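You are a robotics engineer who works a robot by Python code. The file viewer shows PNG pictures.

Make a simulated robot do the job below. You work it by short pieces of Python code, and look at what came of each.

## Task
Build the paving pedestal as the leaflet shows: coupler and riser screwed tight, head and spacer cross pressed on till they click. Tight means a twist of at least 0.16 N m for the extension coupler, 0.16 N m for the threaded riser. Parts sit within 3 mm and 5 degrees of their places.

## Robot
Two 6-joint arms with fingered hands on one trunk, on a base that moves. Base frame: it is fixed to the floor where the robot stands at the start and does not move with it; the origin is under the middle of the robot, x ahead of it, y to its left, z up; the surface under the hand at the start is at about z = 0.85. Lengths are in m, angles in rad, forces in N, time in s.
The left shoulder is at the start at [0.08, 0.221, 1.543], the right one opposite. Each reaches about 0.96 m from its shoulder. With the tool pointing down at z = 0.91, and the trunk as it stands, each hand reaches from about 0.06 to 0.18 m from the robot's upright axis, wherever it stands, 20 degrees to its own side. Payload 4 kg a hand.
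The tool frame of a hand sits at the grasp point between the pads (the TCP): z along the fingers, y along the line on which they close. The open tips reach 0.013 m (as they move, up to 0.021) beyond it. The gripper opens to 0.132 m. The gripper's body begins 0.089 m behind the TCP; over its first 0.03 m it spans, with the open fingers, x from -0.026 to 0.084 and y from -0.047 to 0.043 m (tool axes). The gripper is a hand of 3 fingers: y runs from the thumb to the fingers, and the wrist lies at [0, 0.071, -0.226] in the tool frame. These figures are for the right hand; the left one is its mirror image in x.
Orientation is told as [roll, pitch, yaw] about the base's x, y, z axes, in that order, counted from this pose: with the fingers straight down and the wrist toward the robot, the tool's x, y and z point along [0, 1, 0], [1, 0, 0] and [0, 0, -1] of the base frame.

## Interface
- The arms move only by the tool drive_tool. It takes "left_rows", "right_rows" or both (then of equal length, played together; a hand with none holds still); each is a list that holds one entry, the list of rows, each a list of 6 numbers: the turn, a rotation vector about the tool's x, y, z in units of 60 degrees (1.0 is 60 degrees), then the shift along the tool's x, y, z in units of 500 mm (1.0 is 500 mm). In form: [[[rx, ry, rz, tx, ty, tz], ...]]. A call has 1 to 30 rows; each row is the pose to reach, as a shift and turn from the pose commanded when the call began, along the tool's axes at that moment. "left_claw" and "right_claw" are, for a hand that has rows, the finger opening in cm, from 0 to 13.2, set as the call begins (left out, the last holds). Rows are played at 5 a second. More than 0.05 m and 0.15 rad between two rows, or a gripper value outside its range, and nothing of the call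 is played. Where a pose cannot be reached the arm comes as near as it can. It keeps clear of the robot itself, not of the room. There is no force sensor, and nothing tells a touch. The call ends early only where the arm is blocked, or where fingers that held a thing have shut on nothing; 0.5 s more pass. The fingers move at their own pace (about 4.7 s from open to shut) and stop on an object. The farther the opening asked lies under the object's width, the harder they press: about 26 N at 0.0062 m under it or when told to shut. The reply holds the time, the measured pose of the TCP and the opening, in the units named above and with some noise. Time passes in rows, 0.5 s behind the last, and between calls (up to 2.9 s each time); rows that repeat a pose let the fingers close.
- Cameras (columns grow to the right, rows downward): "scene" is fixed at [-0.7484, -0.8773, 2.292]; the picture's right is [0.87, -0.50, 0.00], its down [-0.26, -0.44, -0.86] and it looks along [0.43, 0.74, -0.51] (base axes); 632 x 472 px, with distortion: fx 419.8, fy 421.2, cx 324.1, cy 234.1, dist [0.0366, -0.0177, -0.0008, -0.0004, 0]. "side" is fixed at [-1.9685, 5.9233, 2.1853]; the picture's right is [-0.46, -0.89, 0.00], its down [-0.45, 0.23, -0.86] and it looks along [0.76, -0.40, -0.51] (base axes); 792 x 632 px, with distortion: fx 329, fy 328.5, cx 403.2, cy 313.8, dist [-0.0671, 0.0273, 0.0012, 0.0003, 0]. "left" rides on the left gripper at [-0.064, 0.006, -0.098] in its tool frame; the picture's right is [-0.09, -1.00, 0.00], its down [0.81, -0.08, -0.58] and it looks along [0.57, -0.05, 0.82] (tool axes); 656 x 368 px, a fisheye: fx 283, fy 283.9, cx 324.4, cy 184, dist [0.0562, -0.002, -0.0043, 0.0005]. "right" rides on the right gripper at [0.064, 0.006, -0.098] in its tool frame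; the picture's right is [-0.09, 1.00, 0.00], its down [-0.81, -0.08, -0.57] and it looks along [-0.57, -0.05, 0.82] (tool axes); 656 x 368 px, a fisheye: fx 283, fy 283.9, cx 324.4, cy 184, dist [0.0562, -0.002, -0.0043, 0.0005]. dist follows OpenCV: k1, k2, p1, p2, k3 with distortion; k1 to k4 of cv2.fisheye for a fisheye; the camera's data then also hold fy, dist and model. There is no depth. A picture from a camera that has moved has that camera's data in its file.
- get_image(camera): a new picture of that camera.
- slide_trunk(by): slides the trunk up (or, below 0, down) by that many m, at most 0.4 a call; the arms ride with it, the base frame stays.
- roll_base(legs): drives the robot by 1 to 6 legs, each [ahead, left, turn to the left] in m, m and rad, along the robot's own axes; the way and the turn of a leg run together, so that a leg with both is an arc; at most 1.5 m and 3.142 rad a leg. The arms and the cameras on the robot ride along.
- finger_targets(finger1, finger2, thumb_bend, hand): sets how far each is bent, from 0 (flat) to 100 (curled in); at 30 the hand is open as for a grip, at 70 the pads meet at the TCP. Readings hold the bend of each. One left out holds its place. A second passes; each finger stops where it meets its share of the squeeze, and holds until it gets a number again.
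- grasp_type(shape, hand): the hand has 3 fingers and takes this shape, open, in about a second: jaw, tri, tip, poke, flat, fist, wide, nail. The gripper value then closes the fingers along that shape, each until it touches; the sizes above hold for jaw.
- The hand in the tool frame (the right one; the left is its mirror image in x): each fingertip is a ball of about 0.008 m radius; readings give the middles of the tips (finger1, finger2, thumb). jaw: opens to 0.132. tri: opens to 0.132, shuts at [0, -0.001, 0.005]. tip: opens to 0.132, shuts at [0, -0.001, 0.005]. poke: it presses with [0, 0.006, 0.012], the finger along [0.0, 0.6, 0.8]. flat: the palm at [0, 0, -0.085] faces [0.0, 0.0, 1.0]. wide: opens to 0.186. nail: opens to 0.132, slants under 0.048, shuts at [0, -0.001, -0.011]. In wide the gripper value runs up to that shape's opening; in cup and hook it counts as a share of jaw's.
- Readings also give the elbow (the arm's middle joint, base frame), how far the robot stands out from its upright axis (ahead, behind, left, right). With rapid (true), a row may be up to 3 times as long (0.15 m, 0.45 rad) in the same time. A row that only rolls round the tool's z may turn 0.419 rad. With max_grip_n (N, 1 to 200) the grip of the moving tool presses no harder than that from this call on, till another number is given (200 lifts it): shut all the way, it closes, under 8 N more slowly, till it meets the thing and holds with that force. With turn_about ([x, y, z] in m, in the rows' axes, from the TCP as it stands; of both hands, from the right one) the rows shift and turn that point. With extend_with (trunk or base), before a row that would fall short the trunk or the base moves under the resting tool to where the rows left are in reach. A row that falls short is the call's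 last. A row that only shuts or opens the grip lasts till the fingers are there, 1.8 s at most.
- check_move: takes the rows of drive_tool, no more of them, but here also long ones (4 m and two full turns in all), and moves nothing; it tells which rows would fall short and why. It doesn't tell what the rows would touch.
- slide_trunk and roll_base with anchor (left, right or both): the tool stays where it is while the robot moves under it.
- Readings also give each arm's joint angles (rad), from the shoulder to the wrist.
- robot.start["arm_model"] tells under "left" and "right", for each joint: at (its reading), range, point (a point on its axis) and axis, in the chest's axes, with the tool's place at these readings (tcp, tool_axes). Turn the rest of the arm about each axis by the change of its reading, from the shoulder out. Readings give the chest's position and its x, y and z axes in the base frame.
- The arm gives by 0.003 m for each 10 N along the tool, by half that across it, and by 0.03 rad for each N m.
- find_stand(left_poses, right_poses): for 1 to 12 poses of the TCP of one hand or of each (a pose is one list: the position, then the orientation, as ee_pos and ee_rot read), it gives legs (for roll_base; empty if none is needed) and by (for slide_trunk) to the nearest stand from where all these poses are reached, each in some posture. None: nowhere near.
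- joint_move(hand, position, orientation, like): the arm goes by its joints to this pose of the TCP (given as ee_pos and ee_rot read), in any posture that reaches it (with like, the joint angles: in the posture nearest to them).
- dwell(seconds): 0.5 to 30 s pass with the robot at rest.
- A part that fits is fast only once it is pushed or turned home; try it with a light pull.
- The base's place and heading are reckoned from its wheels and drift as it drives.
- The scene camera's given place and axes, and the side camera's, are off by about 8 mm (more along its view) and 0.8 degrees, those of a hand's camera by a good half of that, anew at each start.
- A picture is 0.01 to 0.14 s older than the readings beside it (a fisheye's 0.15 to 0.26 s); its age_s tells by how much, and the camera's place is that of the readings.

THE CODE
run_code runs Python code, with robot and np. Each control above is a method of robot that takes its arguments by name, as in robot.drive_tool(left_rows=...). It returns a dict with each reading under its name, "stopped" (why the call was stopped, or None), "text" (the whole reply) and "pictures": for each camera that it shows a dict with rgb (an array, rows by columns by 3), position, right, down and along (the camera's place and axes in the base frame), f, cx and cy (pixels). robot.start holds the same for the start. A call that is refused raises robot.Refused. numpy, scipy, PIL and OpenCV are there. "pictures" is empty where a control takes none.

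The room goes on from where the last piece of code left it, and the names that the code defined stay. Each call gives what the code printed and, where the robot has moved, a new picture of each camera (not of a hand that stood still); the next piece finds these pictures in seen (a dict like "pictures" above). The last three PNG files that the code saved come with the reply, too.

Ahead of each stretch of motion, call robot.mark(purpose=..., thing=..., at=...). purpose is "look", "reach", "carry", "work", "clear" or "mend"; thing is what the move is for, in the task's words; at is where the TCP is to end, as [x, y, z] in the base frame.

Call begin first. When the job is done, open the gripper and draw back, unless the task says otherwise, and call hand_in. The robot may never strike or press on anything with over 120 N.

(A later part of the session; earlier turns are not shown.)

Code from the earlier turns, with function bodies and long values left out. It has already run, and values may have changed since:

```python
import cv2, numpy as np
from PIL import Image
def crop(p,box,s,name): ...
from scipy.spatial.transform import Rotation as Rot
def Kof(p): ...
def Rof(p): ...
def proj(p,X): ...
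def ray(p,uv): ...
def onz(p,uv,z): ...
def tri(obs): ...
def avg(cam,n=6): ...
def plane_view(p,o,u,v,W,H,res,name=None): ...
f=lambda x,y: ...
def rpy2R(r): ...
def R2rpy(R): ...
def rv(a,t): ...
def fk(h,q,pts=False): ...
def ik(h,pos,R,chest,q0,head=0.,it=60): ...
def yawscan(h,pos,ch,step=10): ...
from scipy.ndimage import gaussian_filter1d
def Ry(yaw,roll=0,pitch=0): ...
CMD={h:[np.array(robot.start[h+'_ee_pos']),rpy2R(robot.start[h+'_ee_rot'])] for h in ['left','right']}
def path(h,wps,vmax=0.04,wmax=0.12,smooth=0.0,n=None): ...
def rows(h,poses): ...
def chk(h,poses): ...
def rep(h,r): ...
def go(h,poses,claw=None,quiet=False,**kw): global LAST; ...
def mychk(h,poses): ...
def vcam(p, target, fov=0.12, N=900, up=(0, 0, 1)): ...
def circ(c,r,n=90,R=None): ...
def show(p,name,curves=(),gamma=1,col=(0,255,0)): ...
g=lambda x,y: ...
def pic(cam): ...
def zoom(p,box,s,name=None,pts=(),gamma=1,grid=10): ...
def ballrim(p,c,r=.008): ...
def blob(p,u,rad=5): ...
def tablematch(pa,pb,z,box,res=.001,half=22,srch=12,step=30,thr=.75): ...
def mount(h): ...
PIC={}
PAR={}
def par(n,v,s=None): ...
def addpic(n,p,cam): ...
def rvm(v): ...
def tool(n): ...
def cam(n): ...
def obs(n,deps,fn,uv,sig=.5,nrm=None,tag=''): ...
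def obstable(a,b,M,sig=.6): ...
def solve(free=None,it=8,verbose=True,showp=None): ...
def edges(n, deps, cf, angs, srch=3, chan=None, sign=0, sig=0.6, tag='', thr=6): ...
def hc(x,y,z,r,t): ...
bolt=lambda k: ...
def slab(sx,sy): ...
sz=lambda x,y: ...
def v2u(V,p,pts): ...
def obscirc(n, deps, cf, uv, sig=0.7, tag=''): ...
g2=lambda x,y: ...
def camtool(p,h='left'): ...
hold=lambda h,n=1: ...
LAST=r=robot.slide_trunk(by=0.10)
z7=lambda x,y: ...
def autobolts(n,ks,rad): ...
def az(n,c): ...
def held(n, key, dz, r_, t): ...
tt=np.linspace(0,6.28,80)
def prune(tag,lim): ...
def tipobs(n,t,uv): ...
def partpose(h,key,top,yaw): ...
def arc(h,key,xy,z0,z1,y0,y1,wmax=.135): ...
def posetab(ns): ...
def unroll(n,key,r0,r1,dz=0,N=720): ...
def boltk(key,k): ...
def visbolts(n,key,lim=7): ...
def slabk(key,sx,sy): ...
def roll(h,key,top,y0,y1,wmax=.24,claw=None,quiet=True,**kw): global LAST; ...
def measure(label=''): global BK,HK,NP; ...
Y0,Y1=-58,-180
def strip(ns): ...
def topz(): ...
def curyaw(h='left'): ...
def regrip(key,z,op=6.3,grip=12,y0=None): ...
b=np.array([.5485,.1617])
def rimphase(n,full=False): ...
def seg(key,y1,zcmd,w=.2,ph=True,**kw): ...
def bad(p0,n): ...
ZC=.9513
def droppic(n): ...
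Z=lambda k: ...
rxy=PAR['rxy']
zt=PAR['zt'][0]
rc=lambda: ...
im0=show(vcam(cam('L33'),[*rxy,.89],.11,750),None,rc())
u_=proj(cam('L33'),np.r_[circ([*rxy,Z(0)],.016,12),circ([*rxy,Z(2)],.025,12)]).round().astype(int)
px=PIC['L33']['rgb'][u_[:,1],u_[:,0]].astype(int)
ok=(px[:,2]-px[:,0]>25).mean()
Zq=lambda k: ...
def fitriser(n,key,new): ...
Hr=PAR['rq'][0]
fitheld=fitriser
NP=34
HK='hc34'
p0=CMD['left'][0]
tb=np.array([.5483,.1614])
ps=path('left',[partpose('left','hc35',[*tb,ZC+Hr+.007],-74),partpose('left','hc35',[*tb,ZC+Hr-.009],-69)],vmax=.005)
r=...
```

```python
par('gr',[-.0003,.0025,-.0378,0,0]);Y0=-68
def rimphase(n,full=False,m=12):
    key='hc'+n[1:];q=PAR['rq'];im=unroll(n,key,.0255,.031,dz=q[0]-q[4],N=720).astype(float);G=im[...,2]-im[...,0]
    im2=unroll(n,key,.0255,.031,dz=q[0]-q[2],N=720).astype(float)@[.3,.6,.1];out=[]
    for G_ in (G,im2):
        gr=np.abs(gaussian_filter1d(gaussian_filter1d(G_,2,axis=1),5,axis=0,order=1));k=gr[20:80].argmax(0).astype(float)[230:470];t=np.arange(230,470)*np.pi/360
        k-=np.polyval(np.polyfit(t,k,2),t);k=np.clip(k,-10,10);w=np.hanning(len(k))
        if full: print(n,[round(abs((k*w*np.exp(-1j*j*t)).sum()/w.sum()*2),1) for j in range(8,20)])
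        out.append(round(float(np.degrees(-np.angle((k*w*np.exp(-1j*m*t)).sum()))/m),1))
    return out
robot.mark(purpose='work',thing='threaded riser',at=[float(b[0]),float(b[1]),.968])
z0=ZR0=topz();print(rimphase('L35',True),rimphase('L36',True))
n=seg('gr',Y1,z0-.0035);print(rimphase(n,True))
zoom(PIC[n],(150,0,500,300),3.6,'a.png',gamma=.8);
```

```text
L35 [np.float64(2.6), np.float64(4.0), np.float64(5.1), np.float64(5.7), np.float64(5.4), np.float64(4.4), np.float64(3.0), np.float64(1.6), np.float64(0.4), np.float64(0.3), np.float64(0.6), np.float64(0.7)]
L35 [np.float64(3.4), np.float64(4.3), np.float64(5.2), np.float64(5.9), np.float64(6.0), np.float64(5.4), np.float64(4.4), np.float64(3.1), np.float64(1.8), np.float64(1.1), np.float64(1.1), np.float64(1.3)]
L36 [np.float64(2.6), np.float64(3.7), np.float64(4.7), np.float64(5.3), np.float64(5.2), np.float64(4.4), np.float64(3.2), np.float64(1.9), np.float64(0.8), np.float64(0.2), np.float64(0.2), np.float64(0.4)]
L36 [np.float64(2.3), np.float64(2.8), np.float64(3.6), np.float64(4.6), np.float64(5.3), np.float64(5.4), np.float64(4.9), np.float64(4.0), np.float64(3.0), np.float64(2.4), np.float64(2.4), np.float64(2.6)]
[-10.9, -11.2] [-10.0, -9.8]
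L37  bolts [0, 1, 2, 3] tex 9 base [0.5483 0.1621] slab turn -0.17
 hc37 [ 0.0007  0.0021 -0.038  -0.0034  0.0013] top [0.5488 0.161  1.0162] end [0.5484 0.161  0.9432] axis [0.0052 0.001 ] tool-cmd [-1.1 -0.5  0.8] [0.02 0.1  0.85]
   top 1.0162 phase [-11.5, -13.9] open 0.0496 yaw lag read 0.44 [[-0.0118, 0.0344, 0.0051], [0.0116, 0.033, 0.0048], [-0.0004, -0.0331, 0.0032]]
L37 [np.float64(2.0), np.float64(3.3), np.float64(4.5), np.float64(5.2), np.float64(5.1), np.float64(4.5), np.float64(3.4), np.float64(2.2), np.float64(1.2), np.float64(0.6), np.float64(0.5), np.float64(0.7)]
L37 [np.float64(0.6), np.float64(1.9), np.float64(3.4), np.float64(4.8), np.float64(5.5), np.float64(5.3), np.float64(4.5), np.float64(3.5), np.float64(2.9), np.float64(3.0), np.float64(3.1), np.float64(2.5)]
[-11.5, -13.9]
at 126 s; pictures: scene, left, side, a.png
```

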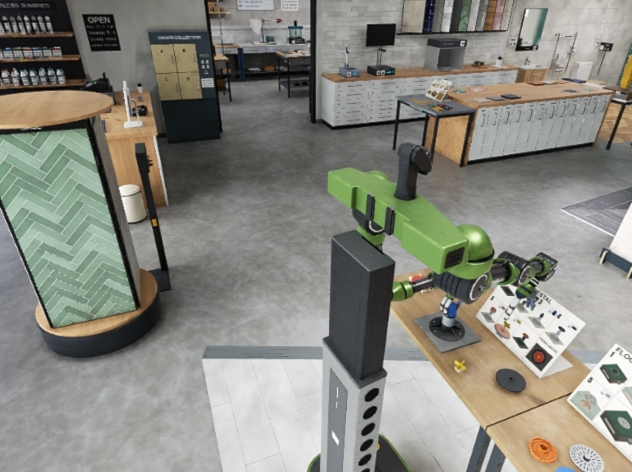

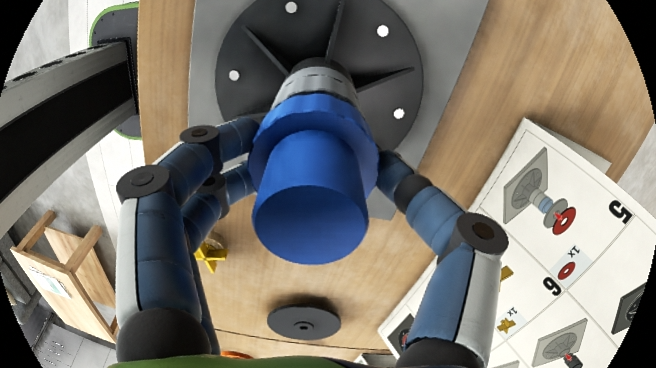

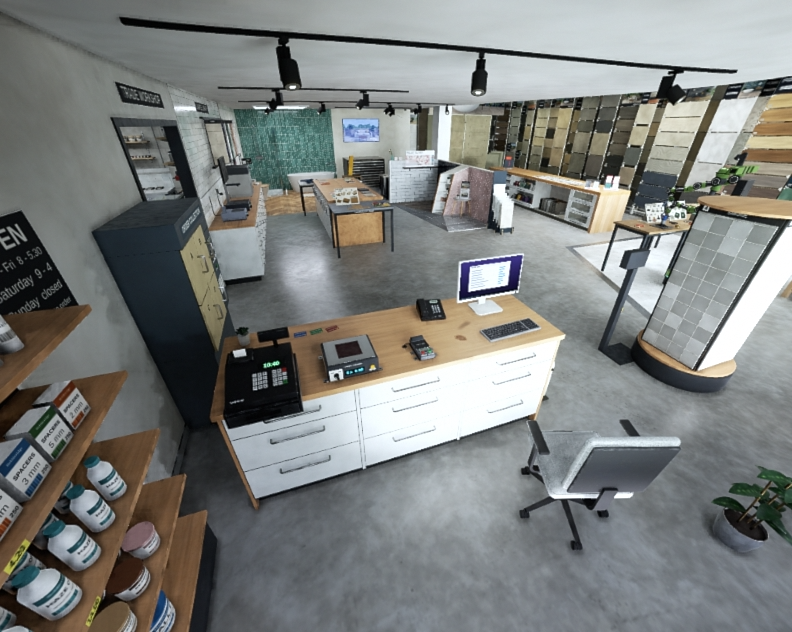

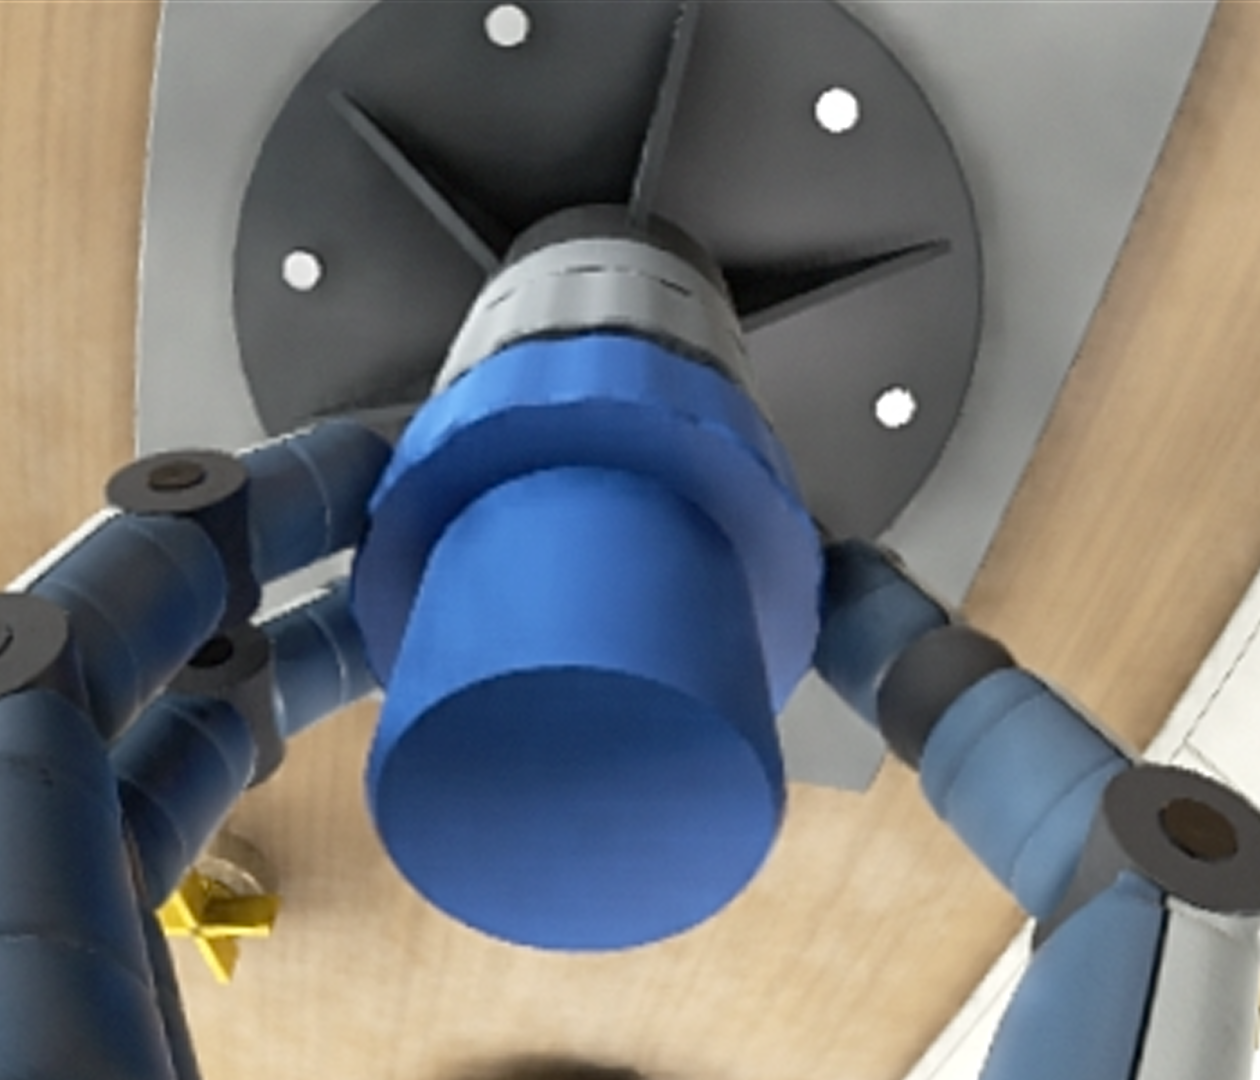

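```python
turned=111;hist=[]
def besty0(z):
    for y in range(-60,-72,-1):
        p,R=partpose('left','gr',[*b,z],y);q_,e,m=ik('left',p,R,np.array(LAST['chest position']),[-.24,.34,0,1.25,-.6,-1.96,-1.09])
        if e<5e-4 and m>.03: return y
    return -70
def strokes(k):
    global turned,Y0,n
    for i in range(k):
        z0=topz();ph=rimphase('L%d'%NP)[0];Y0=besty0(z0);back=Y0-curyaw();regrip('gr',z0,op=6.4)
        n=seg('gr',Y1,z0-.0015);turned+=Y0-Y1
        slip=(ph+back-rimphase(n)[0]+15)%30-15;lag=(np.degrees(LAST['left_ee_rot'][2])-Y1+180)%360-180
        print('>>> Y0',Y0,'turned',turned,'sunk mm',round((ZR0-topz())*1e3,1),'expected',round(turned/90,1),'slip',round(slip,1),'lag',round(lag,2))
        if abs(slip)>5 or lag>.7 or LAST['stopped'] or (ZR0-topz())*1e3<turned/90-1.1: return False
    return True
ok=strokes(4)
zoom(PIC[n],(150,0,500,300),3.6,'a.png',gamma=.8);
```

```text
L38  bolts [0, 1, 2, 3] tex 9 base [0.5481 0.1621] slab turn -0.17
 hc38 [-0.      0.0025 -0.0384 -0.0108  0.0038] top [0.5484 0.1607 1.0152] end [0.5477 0.161  0.9422] axis [ 0.0094 -0.0038] tool-cmd [-1.  -1.3 -1.5] [ 0.44 -0.08  0.18]
   top 1.0152 phase [11.8, 12.0] open 0.0502 yaw lag read -0.03 [[-0.0123, 0.0355, 0.0044], [0.0117, 0.0339, 0.0044], [0.0007, -0.032, 0.0041]]
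>>> Y0 -67 turned 224 sunk mm 2.0 expected 2.5 slip -0.3 lag -0.03
L39  bolts [0, 1, 2, 3] tex 10 base [0.5487 0.1621] slab turn -0.14
 hc39 [ 0.0004  0.0024 -0.0385 -0.0039  0.0045] top [0.5493 0.1609 1.0136] end [0.5489 0.1609 0.9407] axis [0.0049 0.0013] tool-cmd [-0.2 -0.8 -2.2] [0.19 0.05 0.32]
   top 1.0136 phase [3.2, 3.3] open 0.0507 yaw lag read 0.02 [[-0.0119, 0.0352, 0.0053], [0.0116, 0.0346, 0.0052], [-0.0003, -0.0332, 0.0046]]
>>> Y0 -67 turned 337 sunk mm 3.6 expected 3.7 slip 1.6 lag 0.02
L40  bolts [0, 1, 3] tex 9 base [0.5481 0.1614] slab turn 0.0
 hc40 [ 0.0007  0.0026 -0.0391 -0.0122  0.0026] top [0.5483 0.1605 1.0124] end [0.5476 0.1604 0.9395] axis [0.0097 0.0008] tool-cmd [-0.9 -1.1 -2.3] [ 0.1  -0.14 -0.21]
   top 1.0124 phase [-2.7, -3.4] open 0.0505 yaw lag read -0.15 [[-0.0125, 0.0353, 0.0048], [0.0122, 0.0341, 0.0047], [-0.0002, -0.032, 0.0046]]
>>> Y0 -66 turned 451 sunk mm 4.8 expected 5.0 slip -0.1 lag -0.15
L41  bolts [0, 1, 2, 3] tex 10 base [0.5484 0.1618] slab turn -0.05
 hc41 [ 0.0004  0.0026 -0.0384 -0.002   0.0062] top [0.5487 0.1607 1.0112] end [0.5484 0.1607 0.9382] axis [0.0043 0.0007] tool-cmd [-0.7 -0.9 -1.8] [0.31 0.13 0.58]
   top 1.0112 phase [-9.0, -10.9] open 0.0501 yaw lag read 0.02 [[-0.0121, 0.0358, 0.0049], [0.0117, 0.0343, 0.0058], [-0.0001, -0.0327, 0.004]]
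>>> Y0 -66 turned 565 sunk mm 6.1 expected 6.3 slip 0.3 lag 0.02
at 159 s; pictures: scene, left, side, a.png
```

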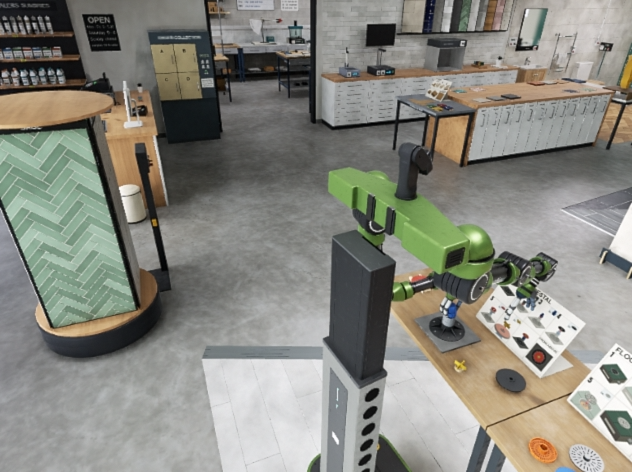

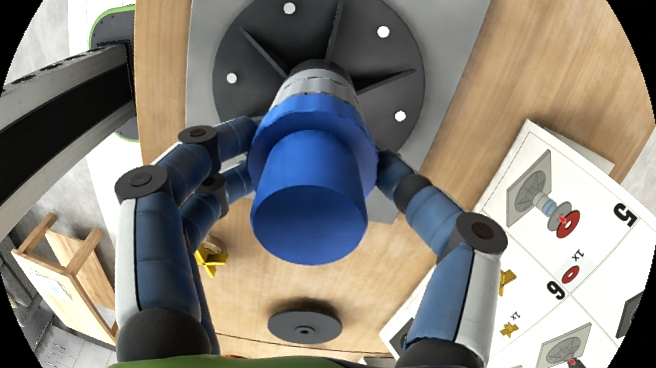

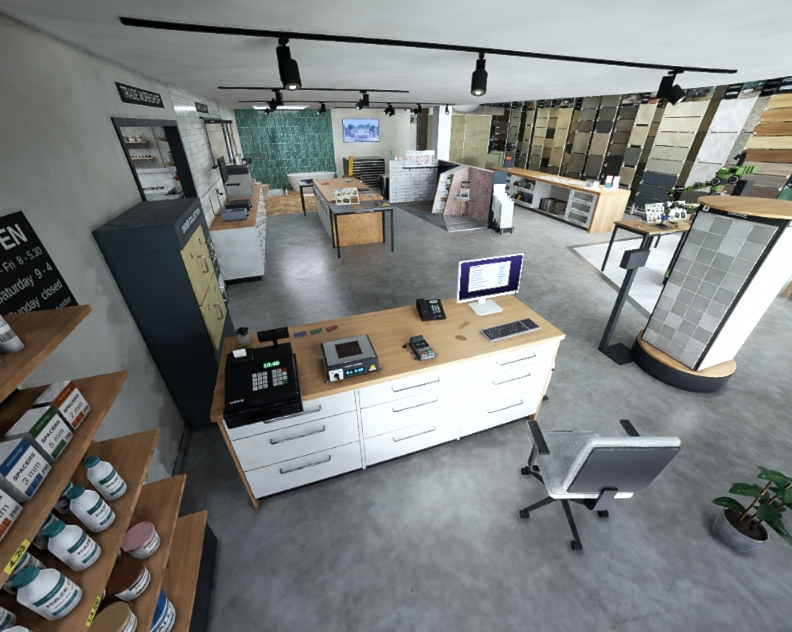

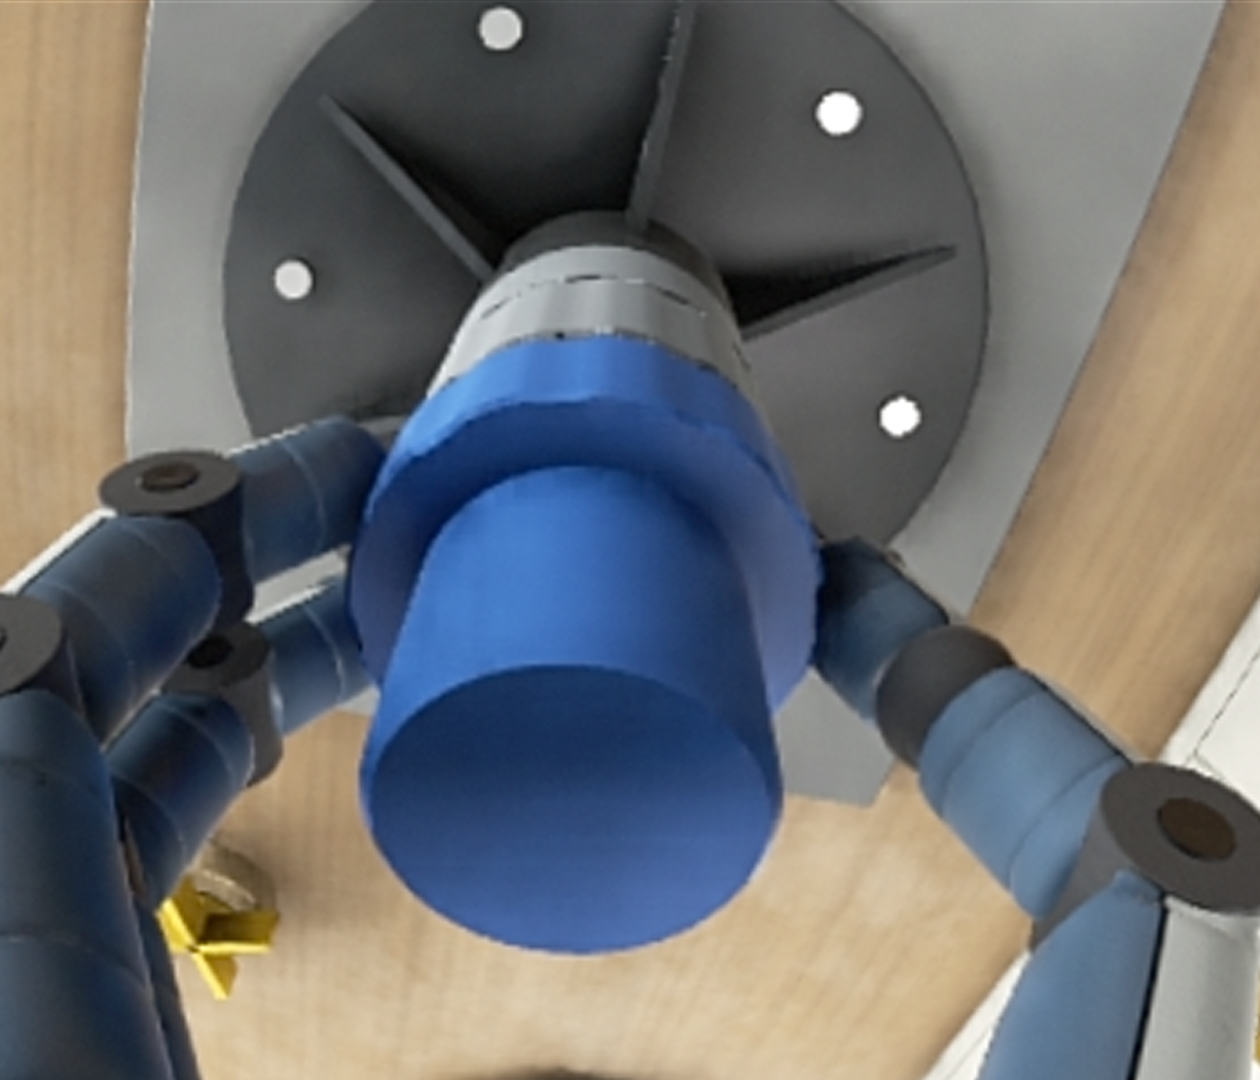

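```python
ok=strokes(4)
zoom(PIC[n],(150,0,500,300),3.6,'a.png',gamma=.8);print(ok)
```

```text
L42  bolts [0, 1, 2, 3] tex 10 base [0.5481 0.1615] slab turn -0.06
 hc42 [-0.      0.0023 -0.0388 -0.0066  0.0111] top [0.5482 0.1606 1.0099] end [0.5477 0.1605 0.937 ] axis [0.0071 0.0014] tool-cmd [-1.3 -1.4 -2.2] [ 0.56  0.02 -0.03]
   top 1.0099 phase [-14.6, 14.9] open 0.0498 yaw lag read -0.08 [[-0.0127, 0.0349, 0.005], [0.0123, 0.0339, 0.0054], [0.0003, -0.0337, 0.0041]]
>>> Y0 -66 turned 679 sunk mm 7.3 expected 7.5 slip -0.4 lag -0.08
L43  bolts [0, 1, 2, 3] tex 10 base [0.5481 0.1617] slab turn -0.06
 hc43 [ 0.0007  0.0026 -0.0383 -0.0098  0.0057] top [0.5483 0.1605 1.0086] end [0.5476 0.1603 0.9357] axis [0.0103 0.0032] tool-cmd [-1.  -1.  -1.7] [0.15 0.03 0.57]
   top 1.0086 phase [8.5, 8.2] open 0.0502 yaw lag read 0.03 [[-0.0125, 0.0353, 0.006], [0.011, 0.0343, 0.0062], [0.0001, -0.0319, 0.004]]
>>> Y0 -66 turned 793 sunk mm 8.6 expected 8.8 slip 0.9 lag 0.03
L44  bolts [0, 1, 2, 3] tex 10 base [0.5484 0.1617] slab turn -0.03
 hc44 [-0.0003  0.0025 -0.0385 -0.0112  0.012 ] top [0.5487 0.1606 1.0073] end [0.5477 0.1603 0.9344] axis [0.0124 0.0034] tool-cmd [-0.7 -1.7 -1.9] [0.5  0.08 0.6 ]
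   top 1.0073 phase [2.5, 4.3] open 0.0508 yaw lag read -0.03 [[-0.012, 0.0349, 0.0048], [0.0123, 0.033, 0.0042], [0.0001, -0.0322, 0.0044]]
>>> Y0 -65 turned 908 sunk mm 9.9 expected 10.1 slip 1.0 lag -0.03
L45  bolts [0, 1, 2, 3] tex 10 base [0.5484 0.1618] slab turn -0.08
 hc45 [ 0.0007  0.0027 -0.0386 -0.0113  0.0004] top [0.5486 0.1608 1.006 ] end [0.5478 0.1608 0.9331] axis [ 0.0112 -0.0003] tool-cmd [-0.6 -0.7 -1.9] [ 0.05 -0.01  0.49]
   top 1.006 phase [-2.7, -3.2] open 0.0512 yaw lag read 0.03 [[-0.0129, 0.0347, 0.005], [0.0116, 0.0338, 0.0044], [-0.0001, -0.0338, 0.0028]]
>>> Y0 -65 turned 1023 sunk mm 11.2 expected 11.4 slip 0.2 lag 0.03
True
at 192 s; pictures: scene, left, side, a.png
```

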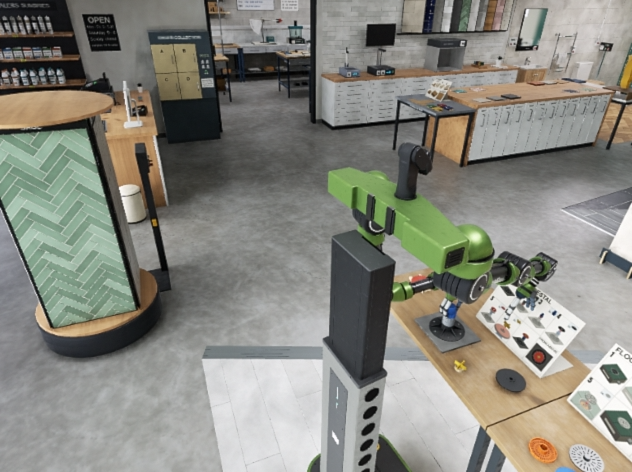

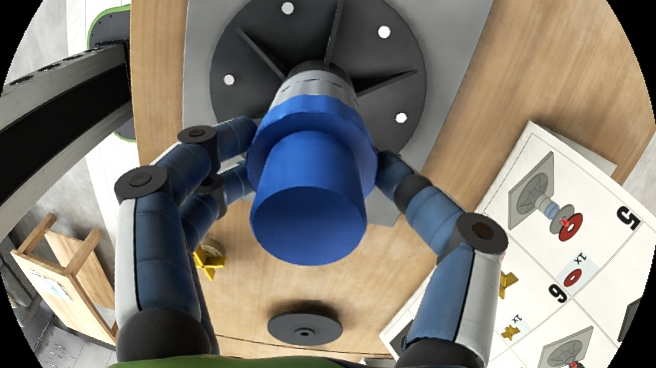

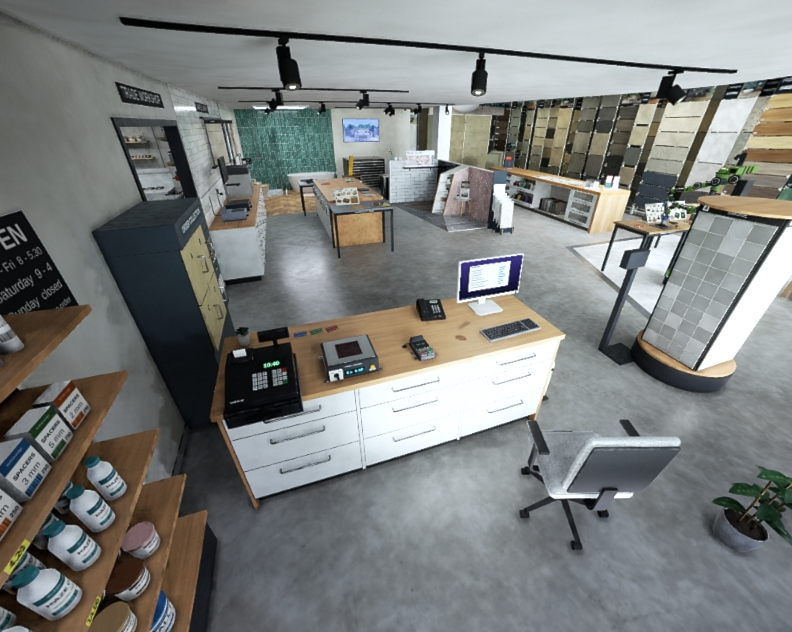

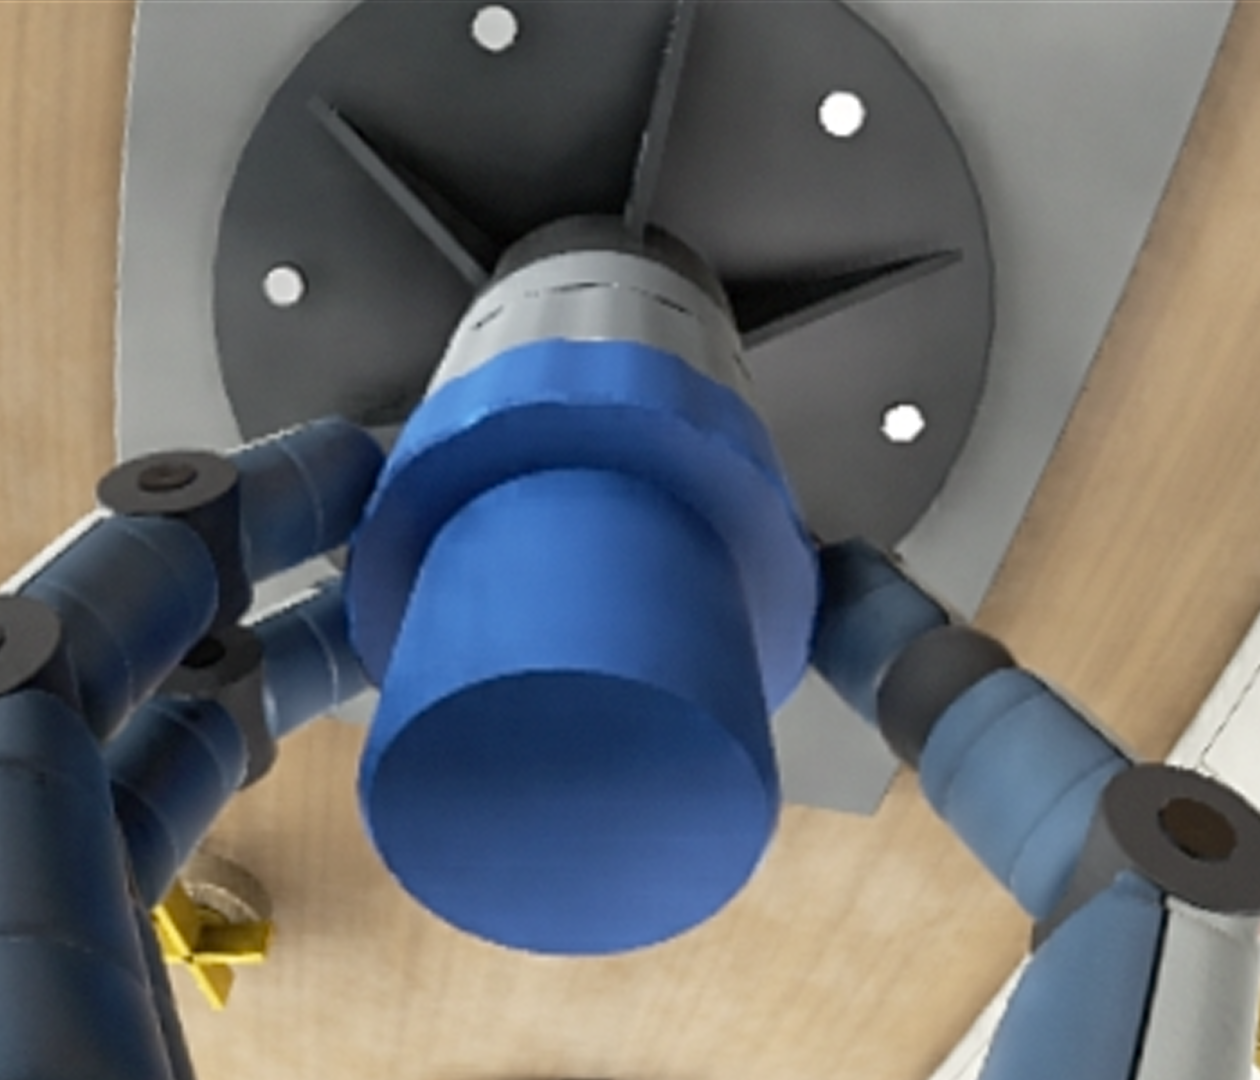

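```python
z0=topz();regrip('gr',z0,op=6.4,grip=16,y0=-80);n=measure('closed');print(rimphase(n))
n=seg('gr',-160,z0-.0009,w=.15)
zoom(PIC[n],(150,0,500,300),3.6,'a.png',gamma=.8);
```

```text
L46 closed bolts [2, 3, 4, 5] tex 26 base [0.5487 0.1614] slab turn 0.09
 hc46 [ 0.0005  0.003  -0.0391 -0.0054 -0.0108] top [0.5496 0.1617 1.0062] end [0.5489 0.1614 0.9333] axis [0.0095 0.0038] tool-cmd [-0.7 -0.5 -2.5] [ 0.19 -0.01  0.1 ]
[6.4, 5.7]
L47  bolts [0, 1, 3] tex 8 base [0.5479 0.1619] slab turn -0.13
 hc47 [-0.0031  0.0031 -0.0382 -0.0132  0.0013] top [0.5482 0.1613 1.0055] end [0.5474 0.161  0.9326] axis [0.011  0.0035] tool-cmd [ 0.4 -3.6 -1.5] [ 0.13 -0.05  0.62]
   top 1.0055 phase [-9.7, -8.7] open 0.0503 yaw lag read 0.66 [[-0.0123, 0.0368, 0.0045], [0.0119, 0.0329, 0.0045], [-0.0002, -0.032, 0.0034]]
at 200 s; pictures: scene, left, side, a.png
```

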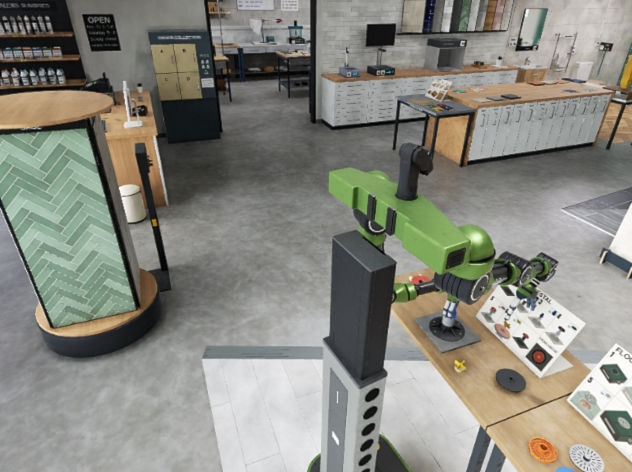

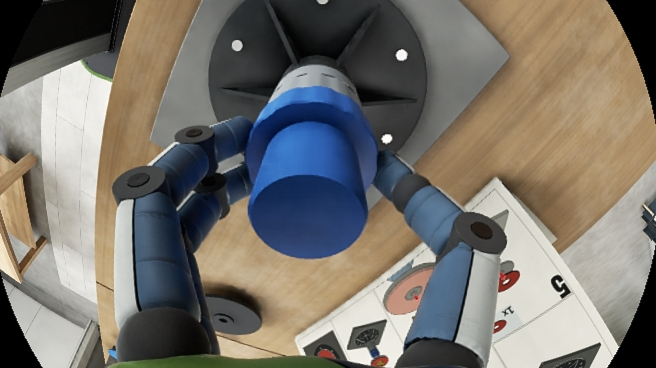

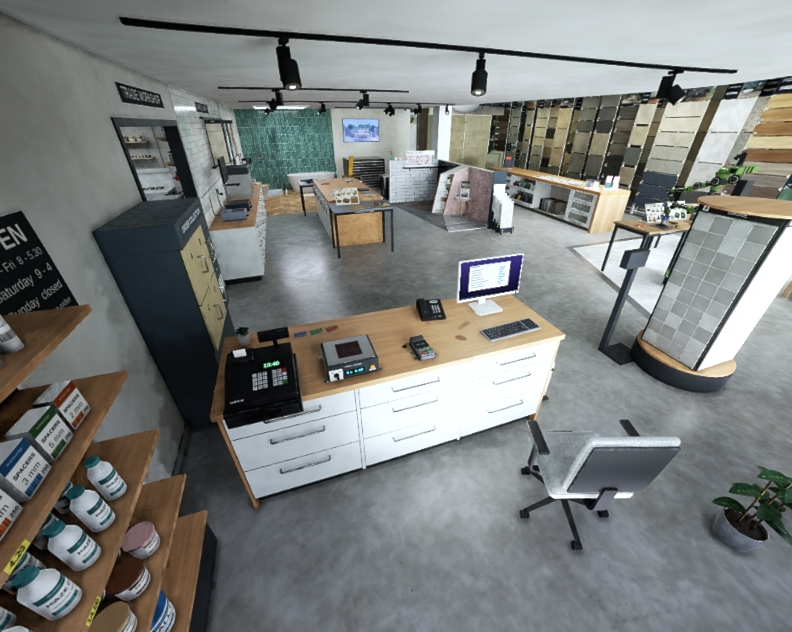

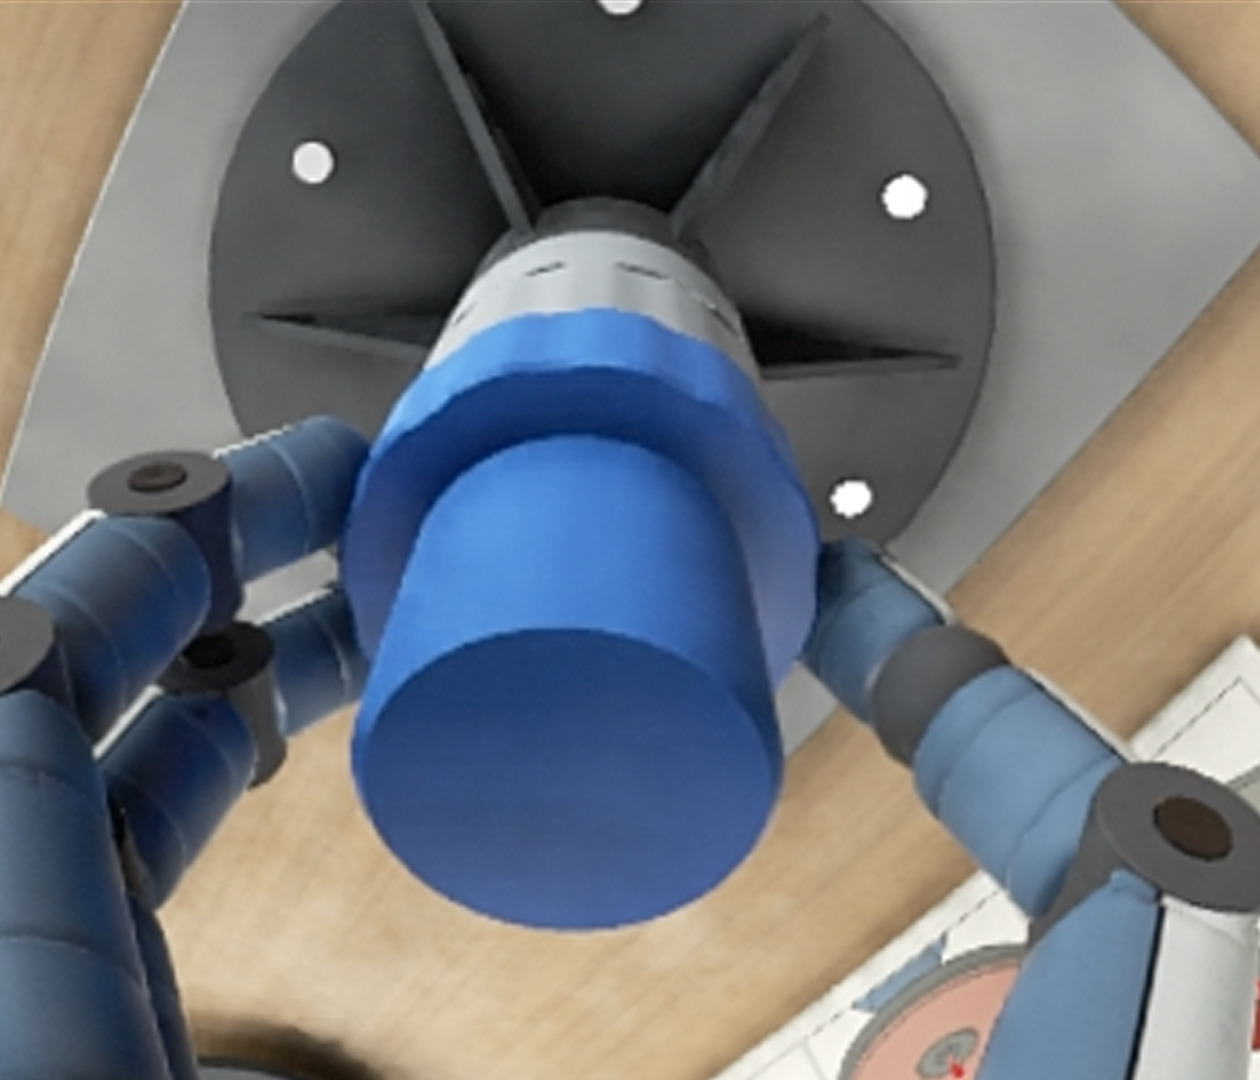

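```python
n=seg('gr',-174,z0-.0009,w=.08,max_grip_n=19)
posetab(['L45','L46','L47',n])
R2=pic('right');addpic('R2',R2,'right')
Image.fromarray(np.vstack([np.hstack([show(vcam(cam(m),PAR['head'],.15,550),None,gamma=.6) for m in ['L1','L3','L45']]),np.hstack([show(vcam(cam(m),PAR['head'],.15,550),None,gamma=.6) for m in ['R0','R1','R2']])])).save('a.png')
Image.fromarray(np.vstack([np.hstack([show(vcam(cam(m),PAR['cross'],.08,550),None,gamma=.9) for m in ['L1','L3','L45']]),np.hstack([show(vcam(cam(m),PAR['cross'],.08,550),None,gamma=.8) for m in ['R0','R1','R2']])])).save('b.png')
print(PAR['head'],PAR['cross'],PAR['shim'],PAR['m_right'])
```

```text
L48  bolts [0, 1, 3] tex 11 base [0.5485 0.162 ] slab turn -0.07
 hc48 [-0.0041  0.0031 -0.0385 -0.0089 -0.0056] top [0.5489 0.1617 1.0056] end [0.5484 0.1618 0.9327] axis [ 0.0067 -0.0012] tool-cmd [ 0.6 -4.7 -1.6] [-0.18 -0.16  1.57]
   top 1.0056 phase [6.5, 7.7] open 0.0495 yaw lag read 1.31 [[-0.0123, 0.0368, 0.0045], [0.0123, 0.0321, 0.005], [0.0001, -0.0308, 0.0035]]
L45 cam [-1.  -0.6 -2.4] [ 0.09 -0.1   0.11] read [-0.9 -0.3 -1.8] [ 0.06 -0.06  0.03] BA [-0.6 -0.7 -1.9] [ 0.05 -0.01  0.49]
L46 cam [-0.3 -1.7 -2.3] [ 0.12 -0.05  0.1 ] read [-0.2 -0.  -1.9] [ 0.24 -0.02  0.01] BA [-0.7 -0.5 -2.5] [ 0.19 -0.01  0.1 ]
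L47 cam [-1.4 -4.3 -2.3] [ 0.21 -0.04  0.68] read [ 0.8 -2.6 -0.9] [0.05 0.02 0.66] BA [ 0.4 -3.6 -1.5] [ 0.13 -0.05  0.62]
L48 cam [ 0.2 -4.1 -1. ] [-0.14 -0.11  1.29] read [-0.4 -6.1 -2.5] [-0.33 -0.15  1.31] BA [ 0.6 -4.7 -1.6] [-0.18 -0.16  1.57]
[ 0.5599 -0.2024  0.8764] [ 0.4306 -0.0442  0.8761] [0.6855 0.5062 0.8693] [ 0.0021  0.0047  0.0007 -0.0016  0.0017 -0.0039]
at 201 s; pictures: scene, left, side, a.png, b.png
```

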